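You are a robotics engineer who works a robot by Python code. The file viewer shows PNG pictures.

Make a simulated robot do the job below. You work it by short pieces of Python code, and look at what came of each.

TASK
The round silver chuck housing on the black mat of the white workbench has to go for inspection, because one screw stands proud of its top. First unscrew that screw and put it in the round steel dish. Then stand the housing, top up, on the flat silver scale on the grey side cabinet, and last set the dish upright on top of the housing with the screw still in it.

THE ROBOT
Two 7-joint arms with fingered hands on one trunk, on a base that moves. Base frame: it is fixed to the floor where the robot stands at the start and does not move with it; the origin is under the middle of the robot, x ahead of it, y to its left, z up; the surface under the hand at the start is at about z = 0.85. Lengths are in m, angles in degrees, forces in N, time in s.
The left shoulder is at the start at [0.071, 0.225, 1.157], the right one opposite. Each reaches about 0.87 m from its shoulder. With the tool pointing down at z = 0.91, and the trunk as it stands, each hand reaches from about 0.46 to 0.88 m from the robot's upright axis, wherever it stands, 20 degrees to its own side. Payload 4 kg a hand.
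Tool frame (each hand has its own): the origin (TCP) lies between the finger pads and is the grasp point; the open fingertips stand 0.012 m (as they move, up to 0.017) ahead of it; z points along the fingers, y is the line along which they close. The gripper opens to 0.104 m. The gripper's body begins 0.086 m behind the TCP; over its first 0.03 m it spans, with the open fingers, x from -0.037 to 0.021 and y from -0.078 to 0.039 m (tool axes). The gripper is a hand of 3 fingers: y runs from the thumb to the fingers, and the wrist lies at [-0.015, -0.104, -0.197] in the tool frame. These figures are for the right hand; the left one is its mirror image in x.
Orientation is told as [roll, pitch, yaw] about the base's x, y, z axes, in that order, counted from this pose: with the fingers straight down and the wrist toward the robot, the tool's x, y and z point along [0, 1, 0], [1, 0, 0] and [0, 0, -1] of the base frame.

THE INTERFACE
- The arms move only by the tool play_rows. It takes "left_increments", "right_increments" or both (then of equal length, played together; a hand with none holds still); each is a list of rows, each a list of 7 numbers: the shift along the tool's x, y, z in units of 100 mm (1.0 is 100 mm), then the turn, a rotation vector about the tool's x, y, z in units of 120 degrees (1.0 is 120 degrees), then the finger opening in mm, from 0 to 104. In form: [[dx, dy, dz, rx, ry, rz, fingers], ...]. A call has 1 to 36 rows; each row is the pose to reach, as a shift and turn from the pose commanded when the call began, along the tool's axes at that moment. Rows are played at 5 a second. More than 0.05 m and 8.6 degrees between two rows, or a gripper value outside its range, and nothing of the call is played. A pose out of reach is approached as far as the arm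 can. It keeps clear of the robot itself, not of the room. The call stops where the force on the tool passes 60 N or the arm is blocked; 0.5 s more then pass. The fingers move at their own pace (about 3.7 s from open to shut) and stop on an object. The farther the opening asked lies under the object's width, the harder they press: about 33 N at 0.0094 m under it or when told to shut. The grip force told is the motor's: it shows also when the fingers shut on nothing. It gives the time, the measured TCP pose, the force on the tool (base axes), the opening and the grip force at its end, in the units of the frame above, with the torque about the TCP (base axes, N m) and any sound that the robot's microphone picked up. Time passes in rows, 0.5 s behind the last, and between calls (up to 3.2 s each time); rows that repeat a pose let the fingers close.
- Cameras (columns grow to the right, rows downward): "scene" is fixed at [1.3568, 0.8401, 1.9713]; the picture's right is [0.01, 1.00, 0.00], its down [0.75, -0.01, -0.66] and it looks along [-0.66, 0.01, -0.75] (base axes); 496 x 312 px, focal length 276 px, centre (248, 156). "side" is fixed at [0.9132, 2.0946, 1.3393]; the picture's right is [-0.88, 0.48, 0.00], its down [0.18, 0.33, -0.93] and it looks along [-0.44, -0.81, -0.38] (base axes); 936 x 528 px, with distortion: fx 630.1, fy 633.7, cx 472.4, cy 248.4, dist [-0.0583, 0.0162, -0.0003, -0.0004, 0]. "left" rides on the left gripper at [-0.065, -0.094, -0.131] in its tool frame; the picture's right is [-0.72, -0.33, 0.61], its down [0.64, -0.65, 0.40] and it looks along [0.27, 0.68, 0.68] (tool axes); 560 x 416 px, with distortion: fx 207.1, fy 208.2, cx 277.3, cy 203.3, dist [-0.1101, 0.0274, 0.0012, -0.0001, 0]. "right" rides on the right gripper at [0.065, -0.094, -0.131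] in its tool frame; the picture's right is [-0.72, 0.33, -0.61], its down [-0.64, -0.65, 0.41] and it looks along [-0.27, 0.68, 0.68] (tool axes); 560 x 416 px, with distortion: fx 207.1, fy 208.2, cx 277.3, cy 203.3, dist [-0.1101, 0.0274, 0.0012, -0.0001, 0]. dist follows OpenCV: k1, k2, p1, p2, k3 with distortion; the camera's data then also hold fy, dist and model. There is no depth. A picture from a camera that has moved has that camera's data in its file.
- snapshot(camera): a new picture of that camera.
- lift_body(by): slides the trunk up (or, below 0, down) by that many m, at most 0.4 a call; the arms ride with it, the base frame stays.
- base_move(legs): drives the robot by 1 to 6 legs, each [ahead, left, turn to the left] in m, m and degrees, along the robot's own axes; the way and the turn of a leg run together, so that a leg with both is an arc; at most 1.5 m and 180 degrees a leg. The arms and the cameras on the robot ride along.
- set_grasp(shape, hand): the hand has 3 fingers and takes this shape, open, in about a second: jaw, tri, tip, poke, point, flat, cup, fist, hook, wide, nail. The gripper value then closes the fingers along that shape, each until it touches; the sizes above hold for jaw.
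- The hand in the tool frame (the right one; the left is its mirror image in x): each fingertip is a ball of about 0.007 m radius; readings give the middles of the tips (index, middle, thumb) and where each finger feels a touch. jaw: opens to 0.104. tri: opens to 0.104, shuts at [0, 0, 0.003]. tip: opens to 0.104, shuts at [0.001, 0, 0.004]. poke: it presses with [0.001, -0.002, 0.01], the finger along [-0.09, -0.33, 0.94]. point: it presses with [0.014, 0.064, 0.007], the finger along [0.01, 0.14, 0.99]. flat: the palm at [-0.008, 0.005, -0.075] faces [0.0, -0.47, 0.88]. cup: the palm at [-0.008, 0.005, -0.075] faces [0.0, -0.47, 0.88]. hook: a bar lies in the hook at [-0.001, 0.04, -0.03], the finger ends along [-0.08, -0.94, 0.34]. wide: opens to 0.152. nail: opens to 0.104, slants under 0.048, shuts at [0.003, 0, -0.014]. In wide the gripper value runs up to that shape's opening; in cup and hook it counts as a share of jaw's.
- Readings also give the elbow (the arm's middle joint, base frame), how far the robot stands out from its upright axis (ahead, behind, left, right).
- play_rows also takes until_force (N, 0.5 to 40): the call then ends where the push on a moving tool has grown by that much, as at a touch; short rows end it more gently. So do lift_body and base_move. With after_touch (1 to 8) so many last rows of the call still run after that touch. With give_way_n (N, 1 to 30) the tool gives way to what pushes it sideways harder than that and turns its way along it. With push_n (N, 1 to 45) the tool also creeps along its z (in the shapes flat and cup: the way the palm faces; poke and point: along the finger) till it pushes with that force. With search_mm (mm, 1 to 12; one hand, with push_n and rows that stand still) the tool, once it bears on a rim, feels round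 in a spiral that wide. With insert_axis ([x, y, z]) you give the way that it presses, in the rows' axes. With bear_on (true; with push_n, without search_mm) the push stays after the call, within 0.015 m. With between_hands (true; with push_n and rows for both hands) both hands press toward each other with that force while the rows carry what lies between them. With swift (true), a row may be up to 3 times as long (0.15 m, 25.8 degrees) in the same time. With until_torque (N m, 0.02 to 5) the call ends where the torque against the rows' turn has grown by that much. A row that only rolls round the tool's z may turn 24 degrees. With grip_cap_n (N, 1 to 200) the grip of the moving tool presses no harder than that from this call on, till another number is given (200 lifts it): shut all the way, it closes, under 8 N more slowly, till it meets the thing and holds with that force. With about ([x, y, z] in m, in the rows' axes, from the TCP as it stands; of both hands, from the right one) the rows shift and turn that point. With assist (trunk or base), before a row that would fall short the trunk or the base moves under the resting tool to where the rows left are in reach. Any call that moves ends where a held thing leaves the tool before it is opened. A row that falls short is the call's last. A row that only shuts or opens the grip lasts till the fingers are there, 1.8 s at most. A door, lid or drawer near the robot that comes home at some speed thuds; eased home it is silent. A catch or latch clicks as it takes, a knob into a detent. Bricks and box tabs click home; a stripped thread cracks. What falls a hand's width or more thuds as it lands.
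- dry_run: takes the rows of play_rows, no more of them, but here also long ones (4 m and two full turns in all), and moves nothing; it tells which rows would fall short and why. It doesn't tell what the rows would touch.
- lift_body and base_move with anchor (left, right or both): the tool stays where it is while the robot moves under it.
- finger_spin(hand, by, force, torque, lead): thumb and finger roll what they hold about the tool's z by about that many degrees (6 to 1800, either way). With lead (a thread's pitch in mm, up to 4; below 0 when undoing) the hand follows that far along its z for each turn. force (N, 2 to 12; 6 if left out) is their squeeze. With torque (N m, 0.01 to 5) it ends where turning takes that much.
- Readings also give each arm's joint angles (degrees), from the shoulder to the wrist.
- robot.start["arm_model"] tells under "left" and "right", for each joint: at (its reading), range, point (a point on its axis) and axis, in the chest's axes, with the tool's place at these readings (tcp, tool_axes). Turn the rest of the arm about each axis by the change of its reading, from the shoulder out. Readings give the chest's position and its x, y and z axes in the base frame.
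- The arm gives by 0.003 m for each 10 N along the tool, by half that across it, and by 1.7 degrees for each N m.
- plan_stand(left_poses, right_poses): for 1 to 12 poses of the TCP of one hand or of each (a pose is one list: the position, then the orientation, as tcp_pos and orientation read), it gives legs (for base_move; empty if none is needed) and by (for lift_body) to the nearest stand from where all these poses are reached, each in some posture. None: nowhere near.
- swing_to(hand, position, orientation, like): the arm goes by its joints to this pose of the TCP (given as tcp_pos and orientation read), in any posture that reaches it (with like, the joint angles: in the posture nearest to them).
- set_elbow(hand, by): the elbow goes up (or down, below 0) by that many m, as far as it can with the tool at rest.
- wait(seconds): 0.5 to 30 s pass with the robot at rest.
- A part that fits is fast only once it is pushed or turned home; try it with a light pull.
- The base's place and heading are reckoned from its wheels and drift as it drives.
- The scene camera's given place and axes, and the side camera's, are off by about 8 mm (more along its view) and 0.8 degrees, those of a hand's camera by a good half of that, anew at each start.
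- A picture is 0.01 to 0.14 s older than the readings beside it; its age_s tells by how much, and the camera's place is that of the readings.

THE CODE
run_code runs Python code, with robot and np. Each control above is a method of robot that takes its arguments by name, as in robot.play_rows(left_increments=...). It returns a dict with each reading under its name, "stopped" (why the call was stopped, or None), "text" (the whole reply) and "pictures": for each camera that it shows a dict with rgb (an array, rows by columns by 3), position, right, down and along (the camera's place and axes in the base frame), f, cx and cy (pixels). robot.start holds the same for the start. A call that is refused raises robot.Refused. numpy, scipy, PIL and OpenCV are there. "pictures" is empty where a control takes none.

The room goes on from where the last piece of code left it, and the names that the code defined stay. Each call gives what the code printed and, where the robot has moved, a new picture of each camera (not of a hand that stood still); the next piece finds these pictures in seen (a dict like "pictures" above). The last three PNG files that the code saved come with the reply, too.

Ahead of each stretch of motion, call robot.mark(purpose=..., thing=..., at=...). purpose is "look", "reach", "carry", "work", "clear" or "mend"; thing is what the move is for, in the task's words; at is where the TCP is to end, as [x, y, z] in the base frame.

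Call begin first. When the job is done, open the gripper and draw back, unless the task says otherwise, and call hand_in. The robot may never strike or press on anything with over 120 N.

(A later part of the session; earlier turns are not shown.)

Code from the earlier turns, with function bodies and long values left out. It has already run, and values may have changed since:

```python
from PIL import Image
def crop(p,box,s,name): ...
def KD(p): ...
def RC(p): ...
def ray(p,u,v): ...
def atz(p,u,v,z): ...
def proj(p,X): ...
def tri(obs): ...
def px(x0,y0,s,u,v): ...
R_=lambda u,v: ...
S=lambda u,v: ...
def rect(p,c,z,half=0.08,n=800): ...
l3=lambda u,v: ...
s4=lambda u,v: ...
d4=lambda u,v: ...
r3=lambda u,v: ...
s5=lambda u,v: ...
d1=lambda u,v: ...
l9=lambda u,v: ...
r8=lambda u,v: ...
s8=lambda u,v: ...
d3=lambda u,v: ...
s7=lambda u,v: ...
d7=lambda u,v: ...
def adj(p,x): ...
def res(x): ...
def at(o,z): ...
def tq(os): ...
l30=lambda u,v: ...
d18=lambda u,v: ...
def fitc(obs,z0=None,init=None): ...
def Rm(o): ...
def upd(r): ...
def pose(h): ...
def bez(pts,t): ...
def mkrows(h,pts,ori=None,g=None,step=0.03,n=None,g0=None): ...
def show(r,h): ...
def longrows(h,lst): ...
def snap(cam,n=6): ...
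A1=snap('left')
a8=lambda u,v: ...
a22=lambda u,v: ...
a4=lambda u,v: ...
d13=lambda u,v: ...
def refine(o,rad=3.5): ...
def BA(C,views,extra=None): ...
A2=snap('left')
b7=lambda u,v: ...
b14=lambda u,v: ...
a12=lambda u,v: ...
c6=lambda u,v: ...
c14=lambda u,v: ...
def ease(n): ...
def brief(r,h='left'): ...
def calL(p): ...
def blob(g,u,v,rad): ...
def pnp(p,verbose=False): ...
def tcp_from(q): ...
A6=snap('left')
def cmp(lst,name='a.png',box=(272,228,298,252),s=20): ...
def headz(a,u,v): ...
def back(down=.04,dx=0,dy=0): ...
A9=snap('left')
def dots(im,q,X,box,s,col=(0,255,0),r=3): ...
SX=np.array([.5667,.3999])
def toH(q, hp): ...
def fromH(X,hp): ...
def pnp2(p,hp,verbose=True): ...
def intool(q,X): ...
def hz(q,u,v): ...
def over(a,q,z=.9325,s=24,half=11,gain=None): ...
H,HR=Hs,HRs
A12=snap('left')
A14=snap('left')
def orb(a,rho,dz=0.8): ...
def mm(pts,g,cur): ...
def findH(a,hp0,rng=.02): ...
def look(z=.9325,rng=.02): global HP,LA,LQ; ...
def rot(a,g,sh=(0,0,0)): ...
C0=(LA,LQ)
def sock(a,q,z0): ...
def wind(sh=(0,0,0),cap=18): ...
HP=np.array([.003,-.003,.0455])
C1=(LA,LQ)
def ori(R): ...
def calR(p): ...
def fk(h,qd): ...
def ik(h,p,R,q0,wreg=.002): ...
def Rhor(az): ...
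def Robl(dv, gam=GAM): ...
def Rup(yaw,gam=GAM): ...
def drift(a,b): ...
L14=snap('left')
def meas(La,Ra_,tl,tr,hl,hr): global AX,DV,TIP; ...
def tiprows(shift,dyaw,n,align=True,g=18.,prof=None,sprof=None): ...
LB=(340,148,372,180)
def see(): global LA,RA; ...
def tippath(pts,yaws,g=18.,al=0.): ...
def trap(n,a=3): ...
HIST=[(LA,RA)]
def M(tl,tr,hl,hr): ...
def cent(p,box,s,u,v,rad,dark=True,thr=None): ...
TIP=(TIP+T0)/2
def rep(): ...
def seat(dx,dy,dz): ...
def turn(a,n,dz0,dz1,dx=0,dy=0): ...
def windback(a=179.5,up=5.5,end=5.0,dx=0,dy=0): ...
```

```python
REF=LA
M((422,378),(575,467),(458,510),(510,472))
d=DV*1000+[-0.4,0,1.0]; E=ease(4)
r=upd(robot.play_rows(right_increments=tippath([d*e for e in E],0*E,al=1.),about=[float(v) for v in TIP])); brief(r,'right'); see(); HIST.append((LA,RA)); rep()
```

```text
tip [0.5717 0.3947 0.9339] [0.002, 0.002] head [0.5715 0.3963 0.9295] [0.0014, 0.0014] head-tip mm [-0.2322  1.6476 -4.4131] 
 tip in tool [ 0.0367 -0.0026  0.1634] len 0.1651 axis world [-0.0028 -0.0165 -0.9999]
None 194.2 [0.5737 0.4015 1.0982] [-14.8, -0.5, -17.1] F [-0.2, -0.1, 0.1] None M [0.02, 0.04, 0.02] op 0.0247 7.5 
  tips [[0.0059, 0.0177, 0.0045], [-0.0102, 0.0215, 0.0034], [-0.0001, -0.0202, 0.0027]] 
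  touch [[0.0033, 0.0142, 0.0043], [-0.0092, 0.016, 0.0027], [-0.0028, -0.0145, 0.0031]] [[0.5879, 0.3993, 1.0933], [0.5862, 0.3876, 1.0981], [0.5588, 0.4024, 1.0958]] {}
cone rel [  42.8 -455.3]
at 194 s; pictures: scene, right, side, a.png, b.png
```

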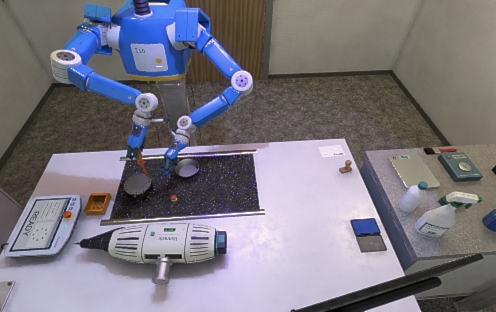

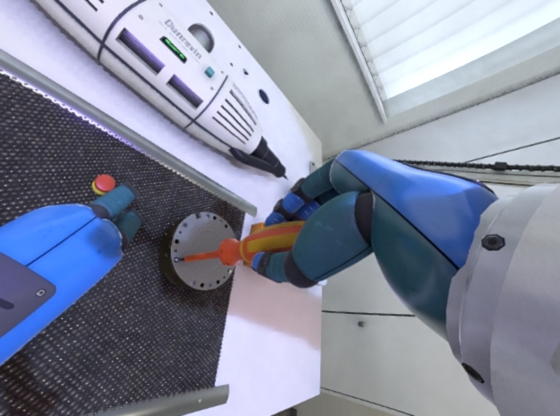

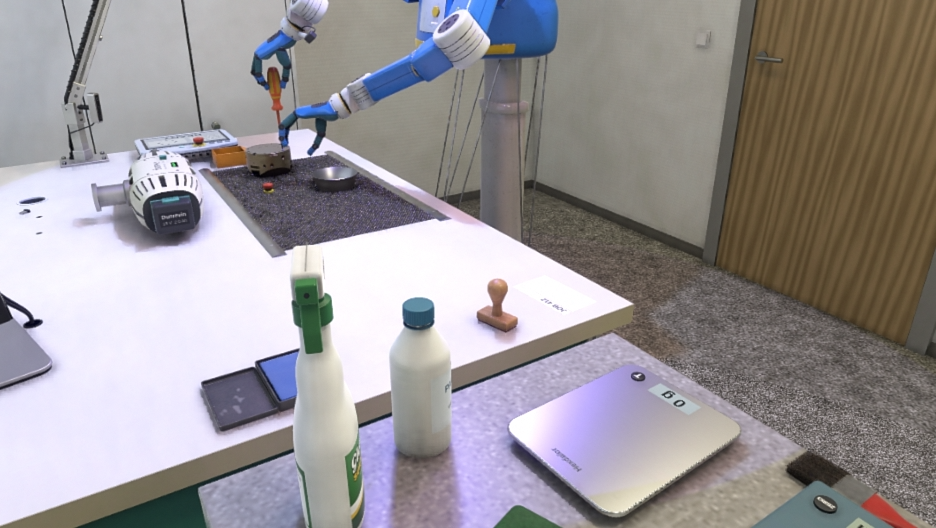

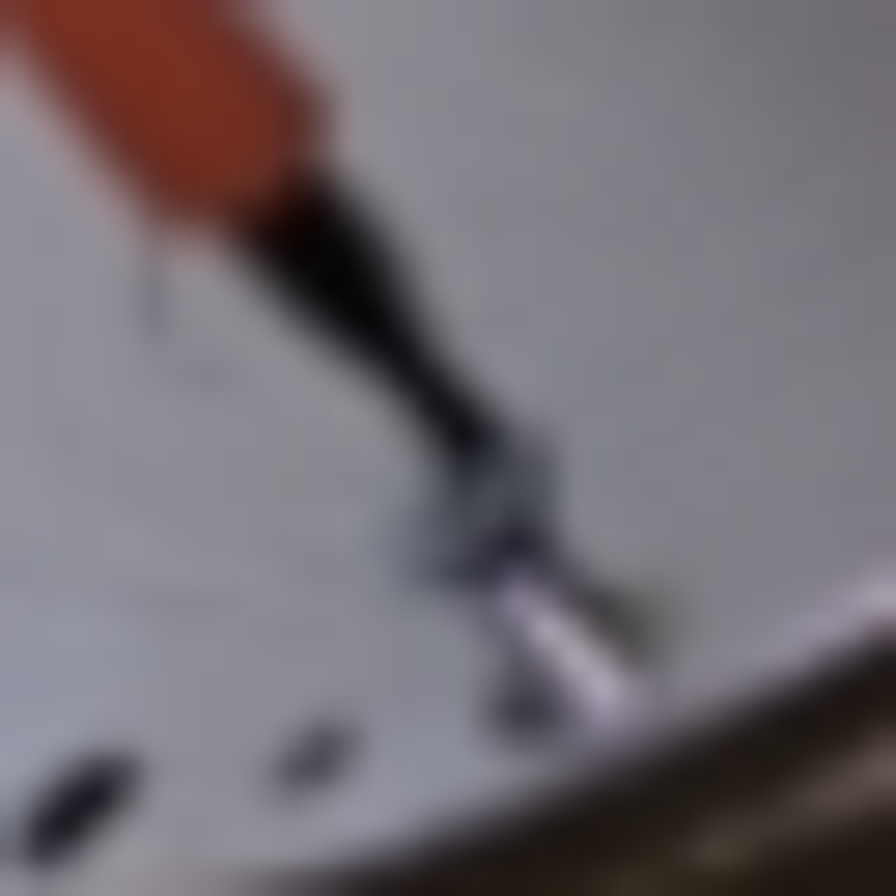

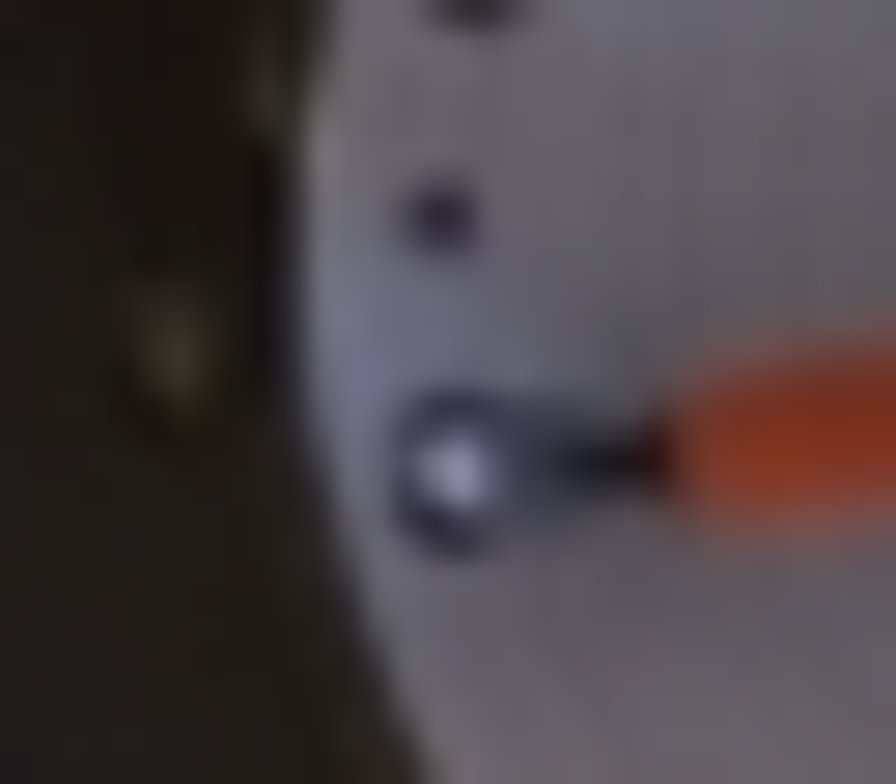

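```python
M((482,455),(575,467),(460,510),(552,463))
dx,dy=DV[0]*800,DV[1]*900
rows=tippath([(dx*.5,dy*.5,0.6),(dx,dy,0.4),(dx,dy,-0.3),(dx,dy,-1.2),(dx,dy,-2.0),(dx,dy,-2.8),(dx,dy,-3.5),(dx,dy,-4.0)],[0,0,1,2,3,4,5,6])
r=upd(robot.play_rows(right_increments=rows,about=[float(v) for v in TIP],until_force=1.8)); brief(r,'right'); see(); HIST.append((LA,RA)); rep()
```

```text
tip [0.5704 0.3938 0.9309] [0.0005, 0.0005] head [0.5705 0.3952 0.9302] [0.0001, 0.0001] head-tip mm [ 0.0435  1.4484 -0.6765] 
 tip in tool [ 0.0368 -0.0027  0.1631] len 0.1649 axis world [-0.0049 -0.0042 -1.    ]
stopped in row 8 (right hand): the force on the tool changed by as much as was asked; the commanded pose now lies on the row's line, as far along as the tool got 196.4 [0.572  0.4022 1.0959] [-14.5, -0.7, -12.7] F [1.0, -0.4, -0.8] None M [0.01, -0.01, 0.01] op 0.0247 7.9 
  tips [[0.0059, 0.0177, 0.0045], [-0.0102, 0.0215, 0.0034], [-0.0001, -0.0202, 0.0027]] 
  touch [[0.0033, 0.0139, 0.0043], [-0.0093, 0.0167, 0.0035], [-0.0029, -0.0146, 0.0038]] [[0.5861, 0.4012, 1.0911], [0.5861, 0.3889, 1.095], [0.557, 0.4017, 1.0928]] {}
cone rel [  31.4 -385.2]
at 196 s; pictures: scene, right, side, a.png, b.png
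```

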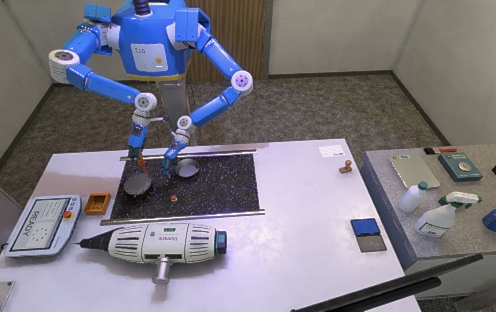

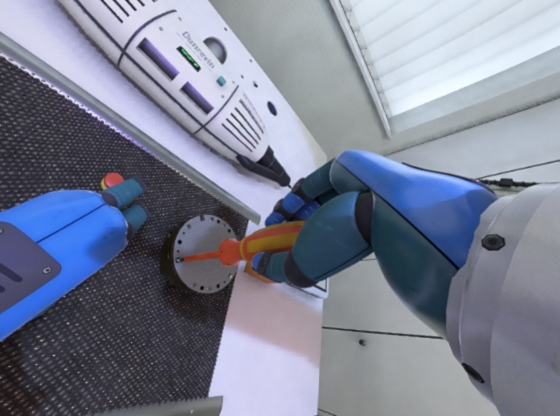

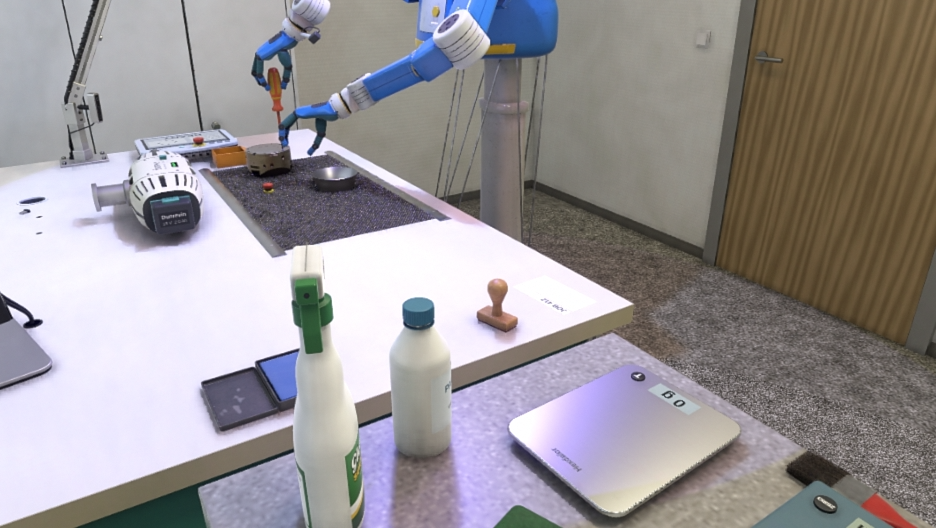

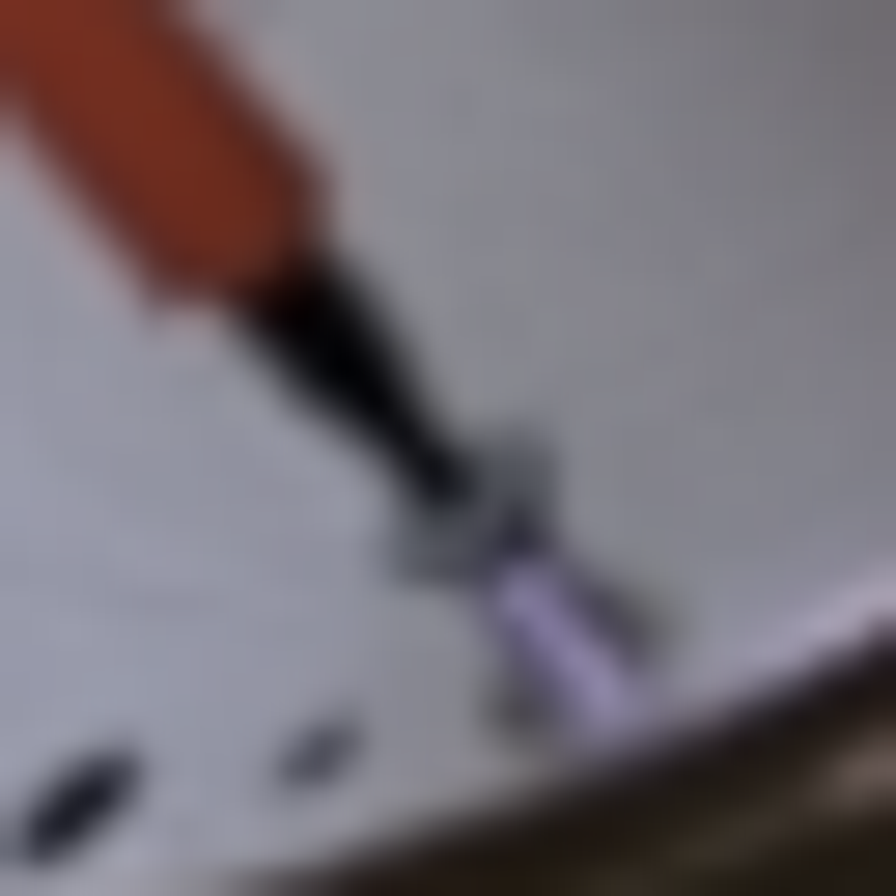

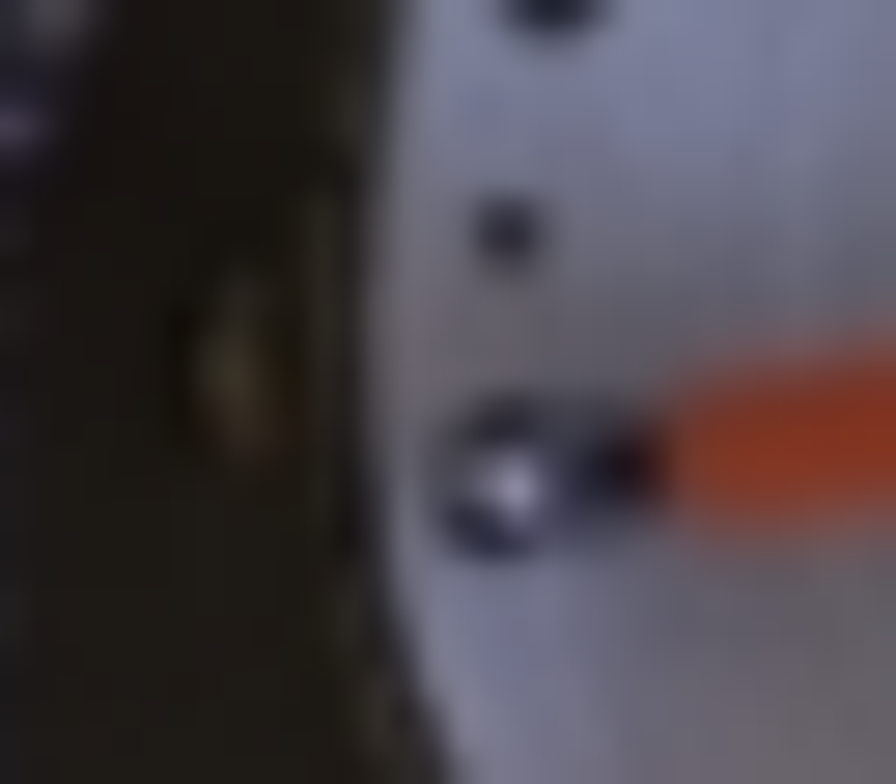

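```python
turn(186,26,1.2,1.3)
crop(LA,LB,28,'c.png')
windback(186,6.3,5.6)
```

```text
None 201.9 [0.5695 0.392  1.0962] [-14.8, -1.1, 174.2] F [-0.2, 0.5, 3.6] None M [0.0, -0.03, -0.02] op 0.0247 8.0 
  tips [[0.0059, 0.0177, 0.0045], [-0.0102, 0.0215, 0.0034], [-0.0001, -0.0202, 0.0027]] 
  touch [[0.0033, 0.0146, 0.0044], [-0.0088, 0.0157, 0.0035], [-0.0028, -0.0149, 0.0029]] [[0.5547, 0.3914, 1.0914], [0.5548, 0.4029, 1.0954], [0.5846, 0.3939, 1.0938]] {}
cone rel [  24.6 -367.4]
None 207.6 [0.5693 0.4058 1.0984] [-15.1, -1.3, -12.1] F [0.6, -0.7, -1.1] None M [0.0, -0.01, 0.03] op 0.0264 8.1 
  tips [[0.0059, 0.0177, 0.0045], [-0.0102, 0.0215, 0.0034], [-0.0017, -0.0198, 0.003]] 
  touch [[0.003, 0.0137, 0.0037], [-0.0089, 0.0155, 0.0025], [-0.0033, -0.0151, 0.0028]] [[0.5832, 0.4048, 1.0944], [0.5825, 0.3935, 1.0987], [0.5538, 0.4051, 1.0962]] {}
[93.5, 22.9, -94.3, 88.2, 58.8, -88.0, 96.7]
cone rel [  17.1 -479.3]
at 208 s; pictures: scene, right, side, c.png, a.png, b.png
```

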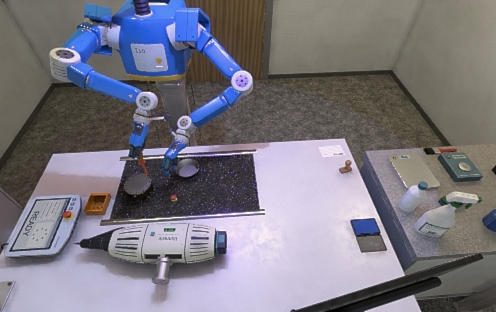

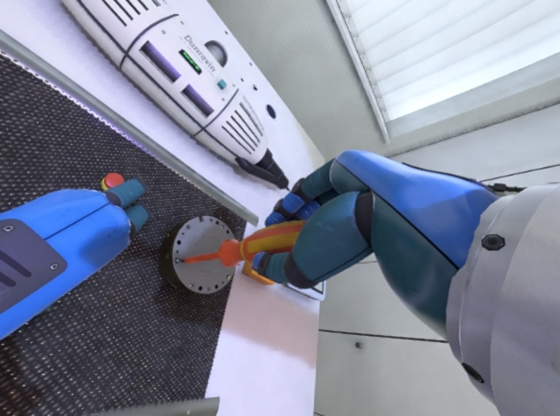

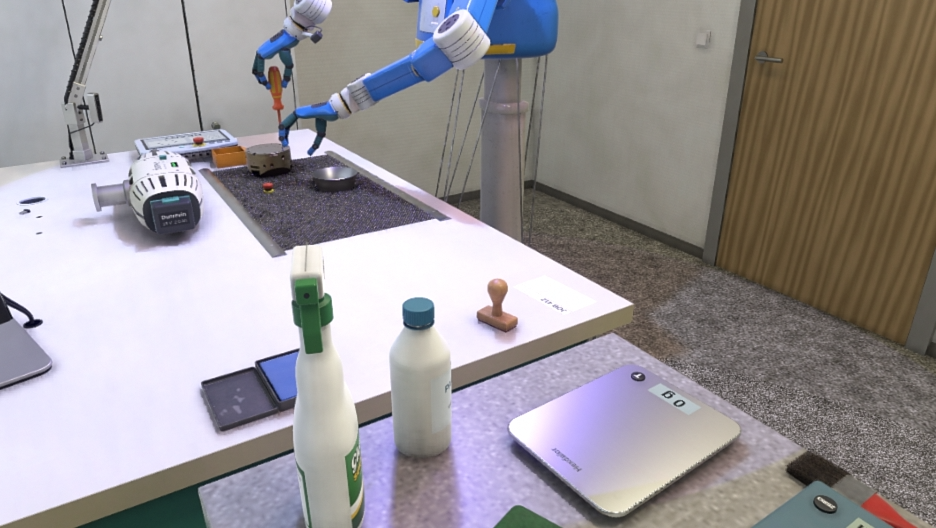

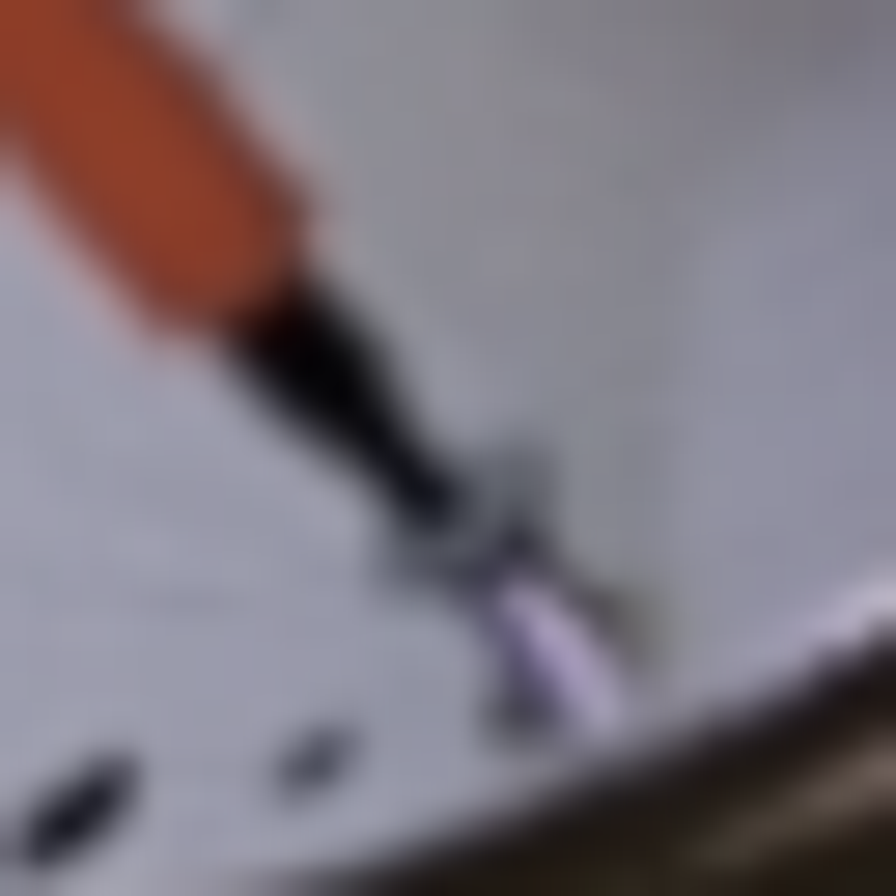

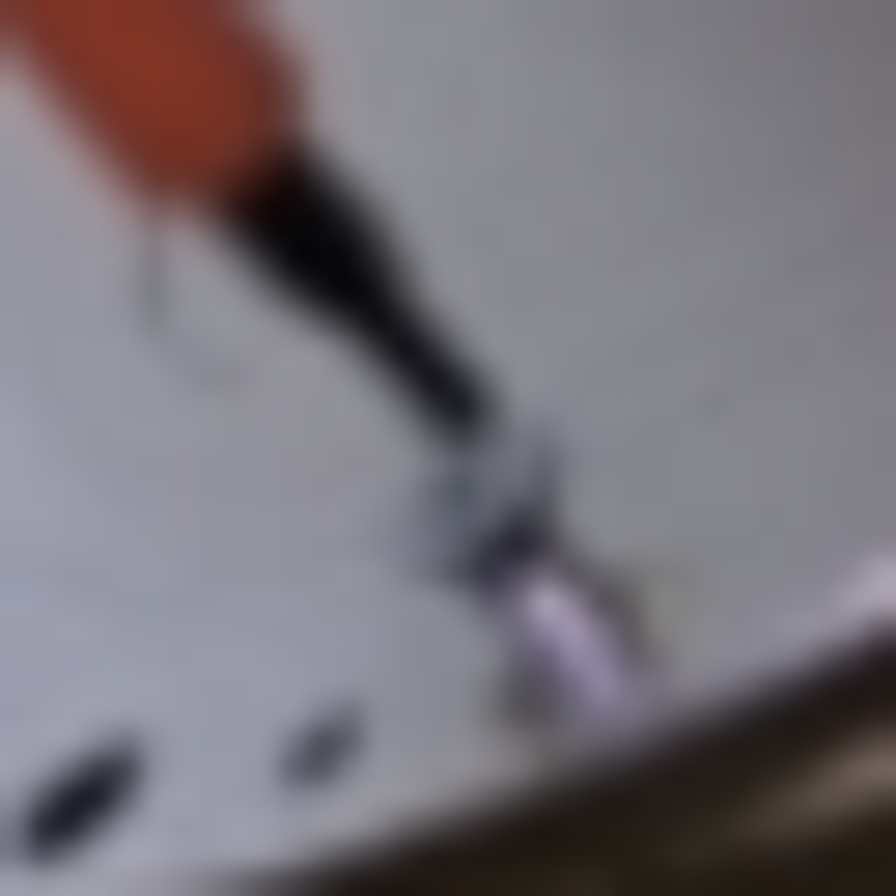

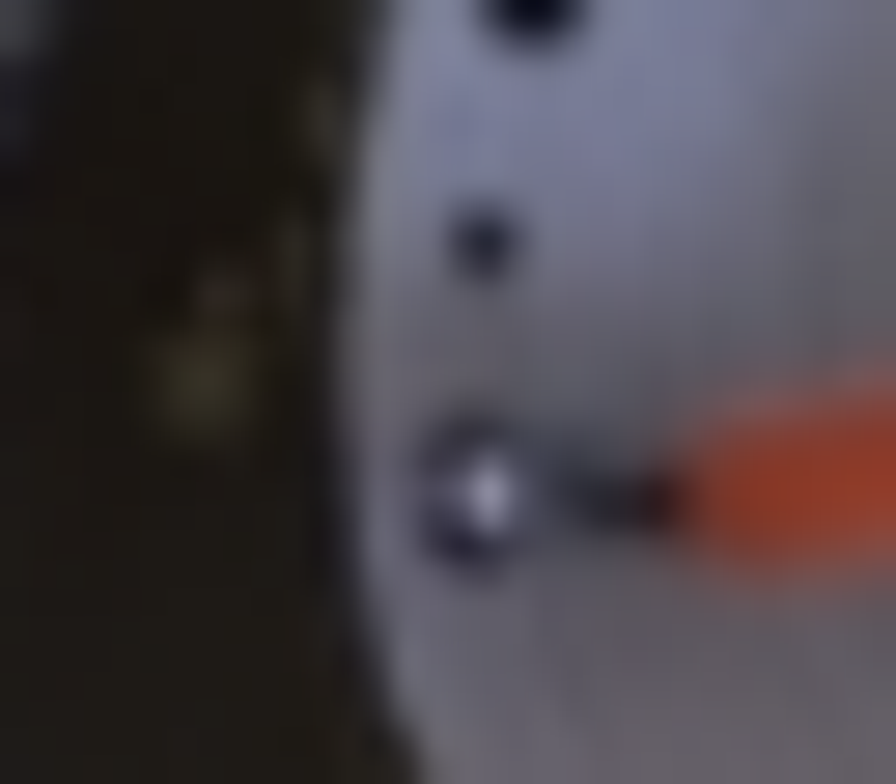

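```python
def ispic(v): return isinstance(v,dict) and 'rgb' in v
out=[]
for k,v in list(globals().items()):
    if ispic(v): out.append((k,v['rgb'].shape[1],np.round(v['position'],3).tolist()))
    elif isinstance(v,dict) and any(ispic(x) for x in v.values()): out.append((k,'dict',[kk for kk,x in v.items() if ispic(x)]))
    elif isinstance(v,dict) and isinstance(v.get('pictures'),dict) and v['pictures']: out.append((k,'reply',list(v['pictures'])))
    elif isinstance(v,(list,tuple)) and len(v) and (ispic(v[0])): out.append((k,'list',len(v)))
for o in out: print(o)
ims=[Image.fromarray(R_['rgb']).crop((205,210,315,280)).resize((330,210),Image.BICUBIC) for L_,R_ in HIST[:15]]
W=Image.new('RGB',(330*4,210*4))
for i,im in enumerate(ims): W.paste(im,(330*(i%4),210*(i//4)))
W.save('a.png')
```

```text
('seen', 'dict', ['scene', 'right', 'left', 'side'])
('P', 'dict', ['scene', 'right', 'left', 'side', 'L1', 'L2', 'L4'])
('L', 560, [0.394, 0.488, 1.033])
('Q', 'dict', ['scene', 'side', 'left', 'right', 'L1', 'L2', 'L4'])
('ST', 'reply', ['scene', 'right', 'left', 'side', 'L1', 'L2', 'L4'])
('V1', 'dict', ['left'])
('r1', 'reply', ['left'])
('rr', 'reply', ['left'])
('A1', 560, [0.475, 0.337, 1.108])
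('D1', 936, [0.913, 2.095, 1.339])
('cam', 560, [0.475, 0.337, 1.108])
('Q2', 'dict', ['scene', 'side', 'left', 'right', 'L1'])
('A2', 560, [0.473, 0.336, 1.071])
('D2', 936, [0.913, 2.095, 1.339])
('Q3', 'dict', ['scene', 'side', 'left', 'right', 'L1', 'L2'])
('A3', 560, [0.592, 0.289, 1.074])
('D3', 936, [0.913, 2.095, 1.339])
('A4', 560, [0.591, 0.288, 1.071])
('D4', 936, [0.913, 2.095, 1.339])
('Q4', 'dict', ['scene', 'side', 'left', 'right', 'L1', 'L2', 'L4'])
('A5', 560, [0.587, 0.288, 1.068])
('D5', 936, [0.913, 2.095, 1.339])
('q', 560, [0.561, 0.545, 1.197])
('A6', 560, [0.536, 0.51, 1.067])
('A7', 560, [0.536, 0.508, 1.068])
('A8', 560, [0.536, 0.51, 1.066])
('A9', 560, [0.538, 0.508, 1.049])
('D9', 936, [0.913, 2.095, 1.339])
('A10', 560, [0.584, 0.288, 1.047])
('D10', 936, [0.913, 2.095, 1.339])
('Rr', 560, [0.51, 0.528, 1.198])
('A11', 560, [0.584, 0.289, 1.046])
('q11', 560, [0.581, 0.28, 1.048])
('A12', 560, [0.449, 0.397, 1.047])
('A13', 560, [0.516, 0.3, 1.047])
('A14', 560, [0.513, 0.316, 1.043])
('A15', 560, [0.519, 0.306, 1.042])
('LA', 560, [0.395, 0.489, 1.034])
('LQ', 560, [0.653, 0.318, 1.047])
('B0', 560, [0.507, 0.293, 1.041])
('B1', 560, [0.509, 0.293, 1.042])
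('B2', 560, [0.509, 0.293, 1.045])
('B3', 560, [0.508, 0.292, 1.046])
('C0', 'list', 2)
('C1', 'list', 2)
('R1', 560, [0.451, -0.079, 1.048])
('R2', 560, [0.434, -0.08, 0.999])
('R3', 560, [0.434, -0.079, 1.149])
('R4', 560, [0.443, -0.085, 1.085])
('R5', 560, [0.443, -0.085, 1.085])
('L5', 560, [0.471, 0.328, 1.284])
('S5', 496, [1.357, 0.84, 1.971])
('R6', 560, [0.461, 0.114, 1.032])
('R7', 560, [0.437, -0.062, 0.998])
('L7', 560, [0.471, 0.328, 1.284])
('R8', 560, [0.439, -0.062, 0.981])
('R9', 560, [0.439, -0.062, 1.007])
('R10', 560, [0.439, -0.062, 1.007])
('R11', 560, [0.438, -0.062, 1.007])
('R12', 560, [0.461, 0.137, 1.171])
('qR', 560, [0.46, 0.137, 1.171])
('R13', 560, [0.47, 0.133, 1.23])
('R14', 560, [0.454, 0.518, 1.232])
('L14', 560, [0.394, 0.488, 1.033])
('RA', 560, [0.497, 0.52, 1.207])
('ql', 560, [0.389, 0.49, 1.032])
('qr', 560, [0.561, 0.545, 1.197])
('RA2', 560, [0.562, 0.545, 1.198])
('REF', 560, [0.395, 0.488, 1.033])
at 208 s; pictures: a.png
```

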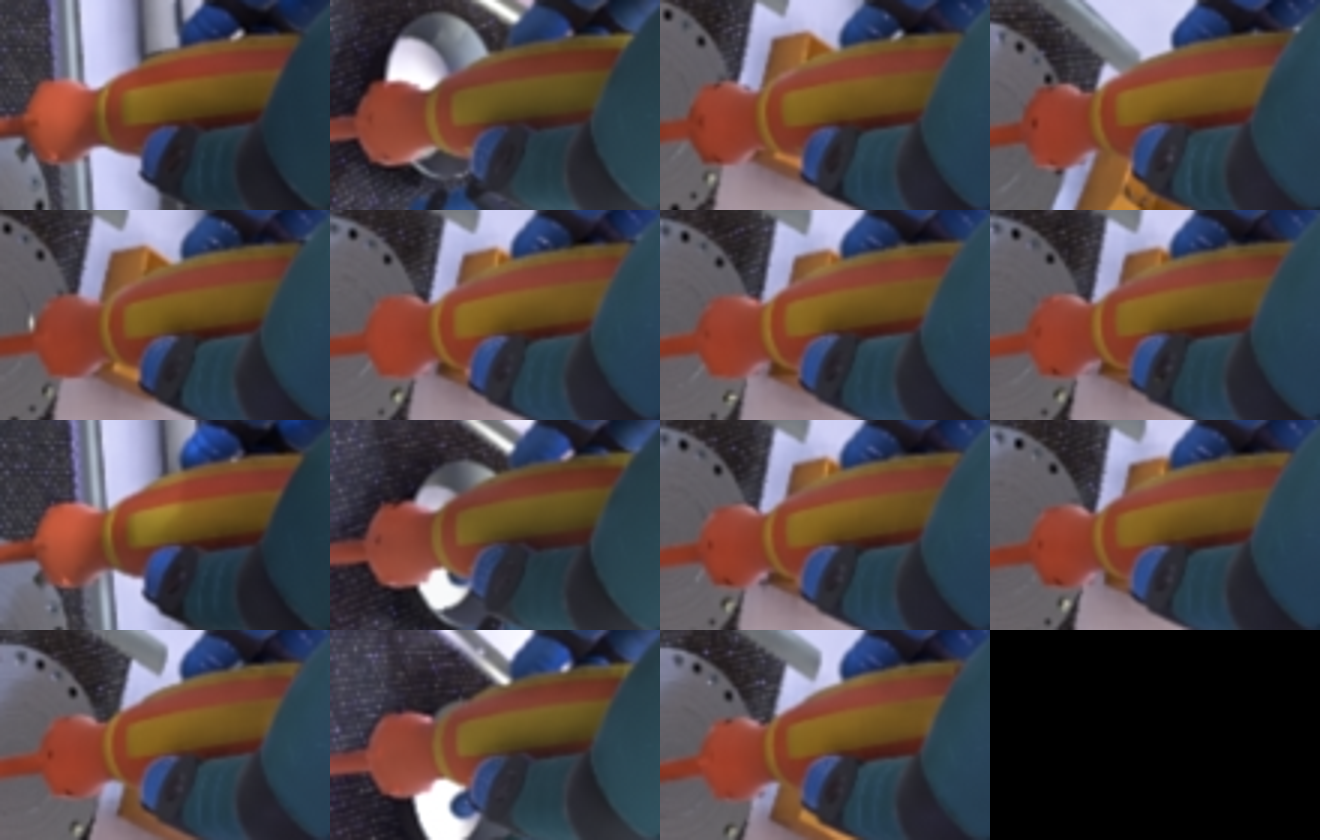

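```python
from PIL import ImageDraw
names=['A1','A2','A3','A4','A5','A6','A7','A8','A9','A10','A11','A12','A13','A14','A15','B0','B1','B2','B3']
pics=[(n,globals()[n]) for n in names]+[('C00',C0[0]),('C01',C0[1]),('C10',C1[0]),('C11',C1[1]),('LQ',LQ)]
W=Image.new('RGB',(240*6,240*4))
for i,(n,p_) in enumerate(pics):
    q_=calL(p_) if n!='LQ' else p_
    u,v=np.ravel(proj(q_,np.array([0.570,0.397,0.929]))); u=int(round(u)); v=int(round(v))
    im=Image.fromarray(p_['rgb']).crop((u-30,v-30,u+30,v+30)).resize((240,240),Image.BICUBIC); ImageDraw.Draw(im).text((3,3),f'{n} {u},{v}',fill='yellow'); W.paste(im,(240*(i%6),240*(i//6)))
W.save('a.png')
```

```text
at 208 s; pictures: a.png
```

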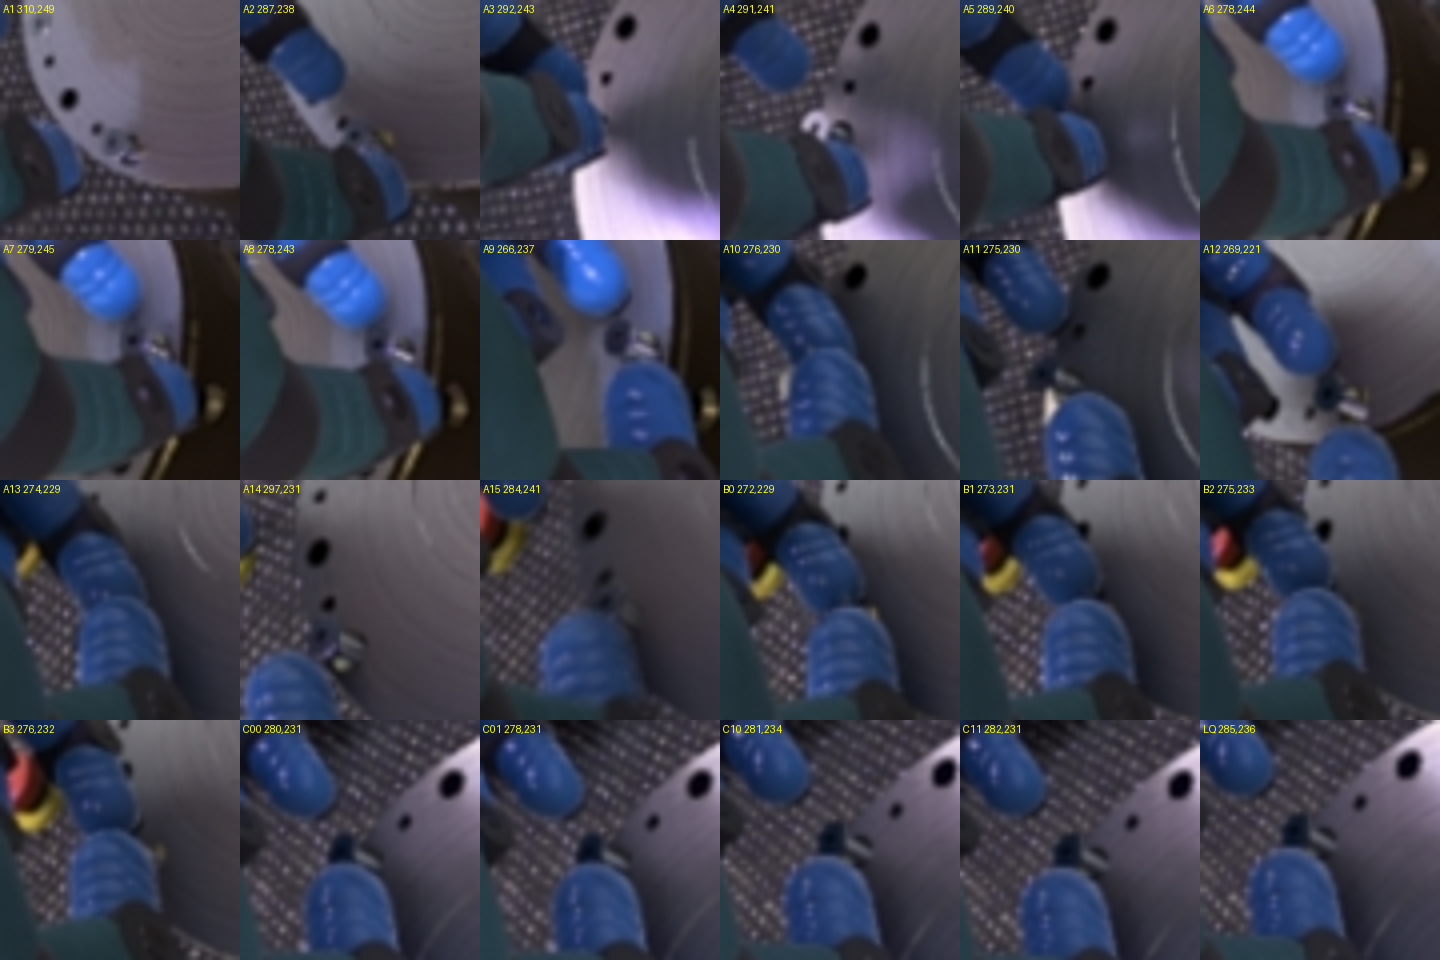

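```python
print(SX,H,HR)
ims=[]
for n,p_,hp0 in [('A1',A1,np.zeros(3)),('A2',A2,np.zeros(3)),('A6',A6,np.zeros(3)),('A9',A9,np.zeros(3)),('A12',A12,HP),('A14',A14,HP),('L14',L14,HP),('H4',HIST[4][0],HP),('REF',REF,HP),('LA',LA,HP)]:
    try:
        hp=findH(p_,hp0,.012); q_,hp=pnp2(p_,hp); print(n,hp,sock(p_,q_,.932))
        im=Image.fromarray(over(p_,q_,.9325,s=13)); ImageDraw.Draw(im).text((3,3),n,fill='yellow'); ims.append(im)
    except Exception as e: print(n,e)
W=Image.new('RGB',(286*5,286*2))
for i,im in enumerate(ims): W.paste(im,(286*(i%5),286*(i//5)))
W.save('a.png')
```

```text
[0.5667 0.3999] [[0.6491 0.3626 0.9241]
 [0.6457 0.3363 0.9242]
 [0.6068 0.3043 0.9241]
 [0.5552 0.3237 0.924 ]
 [0.5445 0.3499 0.924 ]
 [0.5895 0.4083 0.9241]
 [0.6033 0.4084 0.9241]
 [0.5772 0.4051 0.9239]] [0.003  0.003  0.003  0.003  0.003  0.003  0.0016 0.0016]
pnp 8 [ 0.0002 -0.0003 -0.0002] [-0.036  -0.0043  0.1334] 0.29
A1 [-0.0018  0.0007  0.0023] (0.93265, 0.11)
pnp 5 [-0.0003  0.0008 -0.0002] [ 0.0523  0.0818 -0.0935] 0.1
A2 [-0.0013 -0.0012 -0.0016] (0.93225, 0.04)
pnp 4 [ 0.0006 -0.001   0.    ] [-0.044  -0.0842  0.999 ] 0.04
A6 [-0.0024  0.     -0.    ] (0.93275, 0.61)
pnp 2 [-0.0006  0.0007 -0.0018] [0.063  0.0323 1.9371] 0.02
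A9 [-0.0026 -0.0063  0.1909] (0.93075, 1.17)
pnp 4 [ 0.0009 -0.0006  0.0003] [ 0.0399 -0.0913 -0.4184] 0.06
A12 [-0.0032  0.0029  0.0317] (0.93215, 0.08)
pnp 8 [-0.001  -0.001  -0.0005] [-0.0724  0.0024  0.5379] 0.18
A14 [-0.0022  0.0035  0.031 ] (0.9326, 0.25)
pnp 7 [ 0.0001 -0.0005 -0.    ] [ 0.0171 -0.0095  0.3886] 0.14
L14 [ 0.002  -0.002   0.0284] (0.9302, 0.05)
pnp 7 [ 0.0003 -0.0005  0.    ] [ 0.01   -0.0219 -0.5635] 0.27
H4 [ 0.0022 -0.002   0.0292] (0.9302, 0.13)
pnp 7 [ 0.0006 -0.0006  0.0001] [ 0.0566 -0.0758  0.2453] 0.24
REF [ 0.0025 -0.0021  0.0259] (0.9303, 0.53)
pnp 7 [-0.0006  0.0008 -0.0004] [ 0.0719 -0.1153  0.2653] 0.28
LA [ 0.0023 -0.0017  0.0262] (0.9302, 0.24)
at 208 s; pictures: a.png
```

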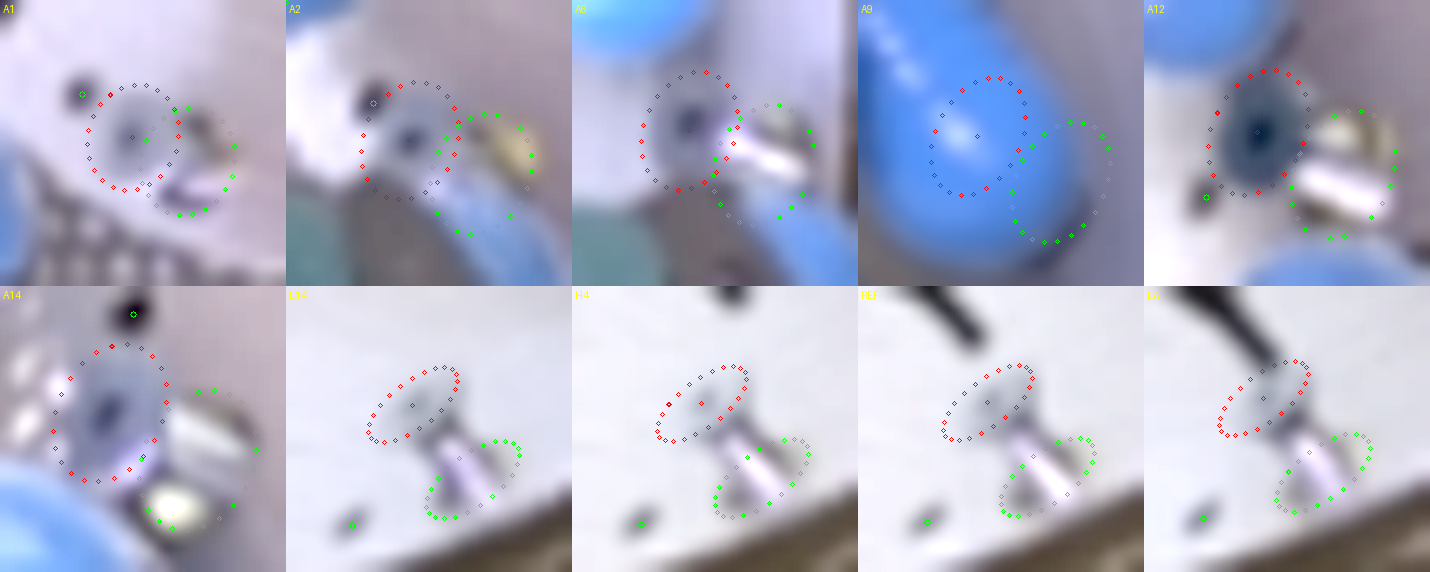

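```python
from scipy.ndimage import map_coordinates
def sideview(p_,hp0=None,zr=(.921,.948),half=.007,res=.00005):
    hp=findH(p_,HP if hp0 is None else hp0,.008); q_,hp=pnp2(p_,hp,False); q_,hp=pnp2(p_,hp,False)
    c=np.array([*SX,.93]); v=c-q_['position']; v[2]=0; v/=np.linalg.norm(v); e=np.array([v[1],-v[0],0])
    zs=np.arange(zr[1],zr[0],-res); ss=np.arange(-half,half,res)
    X=np.array([*SX,0])[None,None]+ss[None,:,None]*e+zs[:,None,None]*[0,0,1.]
    uv=proj(q_,X.reshape(-1,3))
    im=np.stack([map_coordinates(p_['rgb'][...,k].astype(float),[uv[:,1],uv[:,0]],order=3).reshape(len(zs),len(ss)) for k in range(3)],-1)
    return im,zs,ss
sel=[('L14',L14),('H4',HIST[4][0]),('H5',HIST[5][0]),('H10',HIST[10][0]),('H14',HIST[14][0])]
ims=[]
for n,p_ in sel:
    im,zs,ss=sideview(p_); g=im.mean(2); bg=np.median(g[:400]); prof=g[:,np.abs(ss)<.0012].mean(1)/bg; wing=g[:,(np.abs(ss)>.0025)&(np.abs(ss)<.0038)].mean(1)/bg
    m=(zs>.928)&(zs<.9315); m2=(zs>.929)&(zs<.936); w=np.clip(1-wing[m2],0,None)**2
    print(n,'neck min z',zs[m][prof[m].argmin()].round(5),'wing centroid',(np.sum(w*zs[m2])/w.sum()).round(5))
    o=np.clip((im/bg-.3)*260,0,255).astype(np.uint8)
    for z in (.9241,.9325): o[np.abs(zs-z).argmin(),::6]=(255,0,0)
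    ims.append(o)
Image.fromarray(np.hstack(ims)).save('a.png')
# bit width
im,zs,ss=sideview(HIST[10][0],zr=(.93,.96)); g=(im[...,1]/255)**2.2; bg=np.median(g[400:,:30])
for z in np.arange(.936,.952,.001): i=np.abs(zs-z).argmin(); print(round(z,3),(np.sum(1-g[i]/np.mean(np.r_[g[i,:20],g[i,-20:]]))*.05).round(2),end=' | ')
```

```text
L14 neck min z 0.9292 wing centroid 0.93112
H4 neck min z 0.9294 wing centroid 0.93081
H5 neck min z 0.92965 wing centroid 0.93111
H10 neck min z 0.9296 wing centroid 0.93118
H14 neck min z 0.92935 wing centroid 0.93324
0.936 1.13 | 0.937 2.32 | 0.938 2.75 | 0.939 2.63 | 0.94 2.5 | 0.941 2.73 | 0.942 3.3 | 0.943 3.82 | 0.944 4.17 | 0.945 4.83 | 0.946 5.22 | 0.947 4.96 | 0.948 4.85 | 0.949 4.95 | 0.95 5.35 | 0.951 6.1 |
at 208 s; pictures: a.png
```

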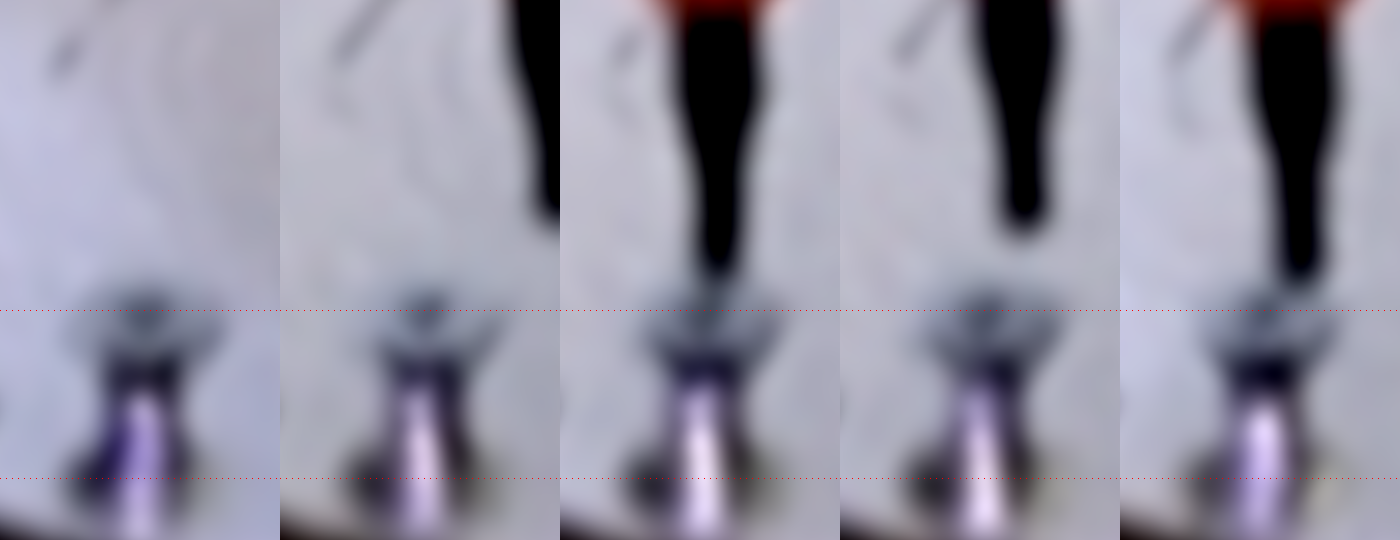

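```python
print(r['text'])
ss=[robot.snapshot(camera='left') for i in range(4)]
for s_ in ss: print({k:v for k,v in s_.items() if k not in('pictures','text')})
```

```text
time_s: 196.4
left_tcp_pos: [0.5501, 0.5014, 0.9535]
left_orientation: [0.3, -24.9, -20.0]
left_wrist_force: [0.3, -0.2, 0.2]
left_moment: [0.01, 0.01, 0.04]
left_opening: 0.0492
left_gripper_force: 0.1
left_shape: jaw
left_fingertips: [[-0.0053, 0.0319, 0.004], [0.0105, 0.0322, 0.0041], [-0.0006, -0.032, 0.0033]]
left_joint angles: [40.6, 54.6, -77.5, 108.2, 162.2, 42.9, -87.3]
left_elbow: [0.25, 0.8316, 1.2266]
right_tcp_pos: [0.572, 0.4022, 1.0959]
right_orientation: [-14.5, -0.7, -12.7]
right_wrist_force: [1.0, -0.4, -0.8]
right_moment: [0.01, -0.01, 0.01]
right_opening: 0.0247
right_gripper_force: 7.9
right_shape: jaw
right_fingertips: [[0.0059, 0.0177, 0.0045], [-0.0102, 0.0215, 0.0034], [-0.0001, -0.0202, 0.0027]]
right_touch: [[0.0033, 0.0139, 0.0043], [-0.0093, 0.0167, 0.0035], [-0.0029, -0.0146, 0.0038]]
right_joint angles: [92.0, 23.5, -93.0, 88.1, 58.0, -88.2, 96.5]
right_elbow: [0.3974, 0.1648, 1.398]
right joints allow a turn about the tool's z of: [80.0, -150.0]
trunk travel left (down, up): [-0.781, 0.159]
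robot x, y, heading: [-0.0148, 0.3869, 0.0]
stands out: [0.646, 0.306, 0.517, 0.311]
chest position: [-0.0114, 0.3871, 1.3662]
chest axes: [[1.0, 0.002, -0.0029], [-0.002, 1.0, -0.0014], [0.0029, 0.0014, 1.0]]
stopped in row 8 (right hand): the force on the tool changed by as much as was asked; the commanded pose now lies on the row's line, as far along as the tool got
{'stopped': None, 'taken': ''}
{'stopped': None, 'taken': ''}
{'stopped': None, 'taken': ''}
{'stopped': None, 'taken': ''}
at 208 s; pictures: none, as the robot has not moved
```

```python
M((468,425),(592,510),(461,503),(575,495))
d=DV*1000+[0,0,1.0]; E=ease(3)
r=upd(robot.play_rows(right_increments=tippath([d*e for e in E],0*E,al=1.),about=[float(v) for v in TIP])); brief(r,'right'); see(); HIST.append((LA,RA)); rep()
```

```text
tip [0.5683 0.3956 0.9335] [0.0008, 0.0008] head [0.5693 0.3965 0.9312] [0.0001, 0.0001] head-tip mm [ 1.0215  0.8369 -2.2846] 
 tip in tool [ 0.0349 -0.0041  0.1625] len 0.1638 axis world [-0.0023 -0.0204 -0.9998]
None 208.4 [0.5715 0.4024 1.0989] [-14.2, -1.2, -12.1] F [0.0, -0.1, -0.9] None M [-0.02, 0.01, -0.02] op 0.0264 8.6 
  tips [[0.0059, 0.0177, 0.0045], [-0.0102, 0.0215, 0.0034], [-0.0017, -0.0198, 0.003]] 
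  touch [[0.0036, 0.0143, 0.0038], [-0.0088, 0.0162, 0.003], [-0.0029, -0.0152, 0.0032]] [[0.5861, 0.4019, 1.0946], [0.5854, 0.3899, 1.0985], [0.5559, 0.4021, 1.0962]] {}
cone rel [  26.6 -455.2]
at 208 s; pictures: scene, right, side, a.png, b.png
```

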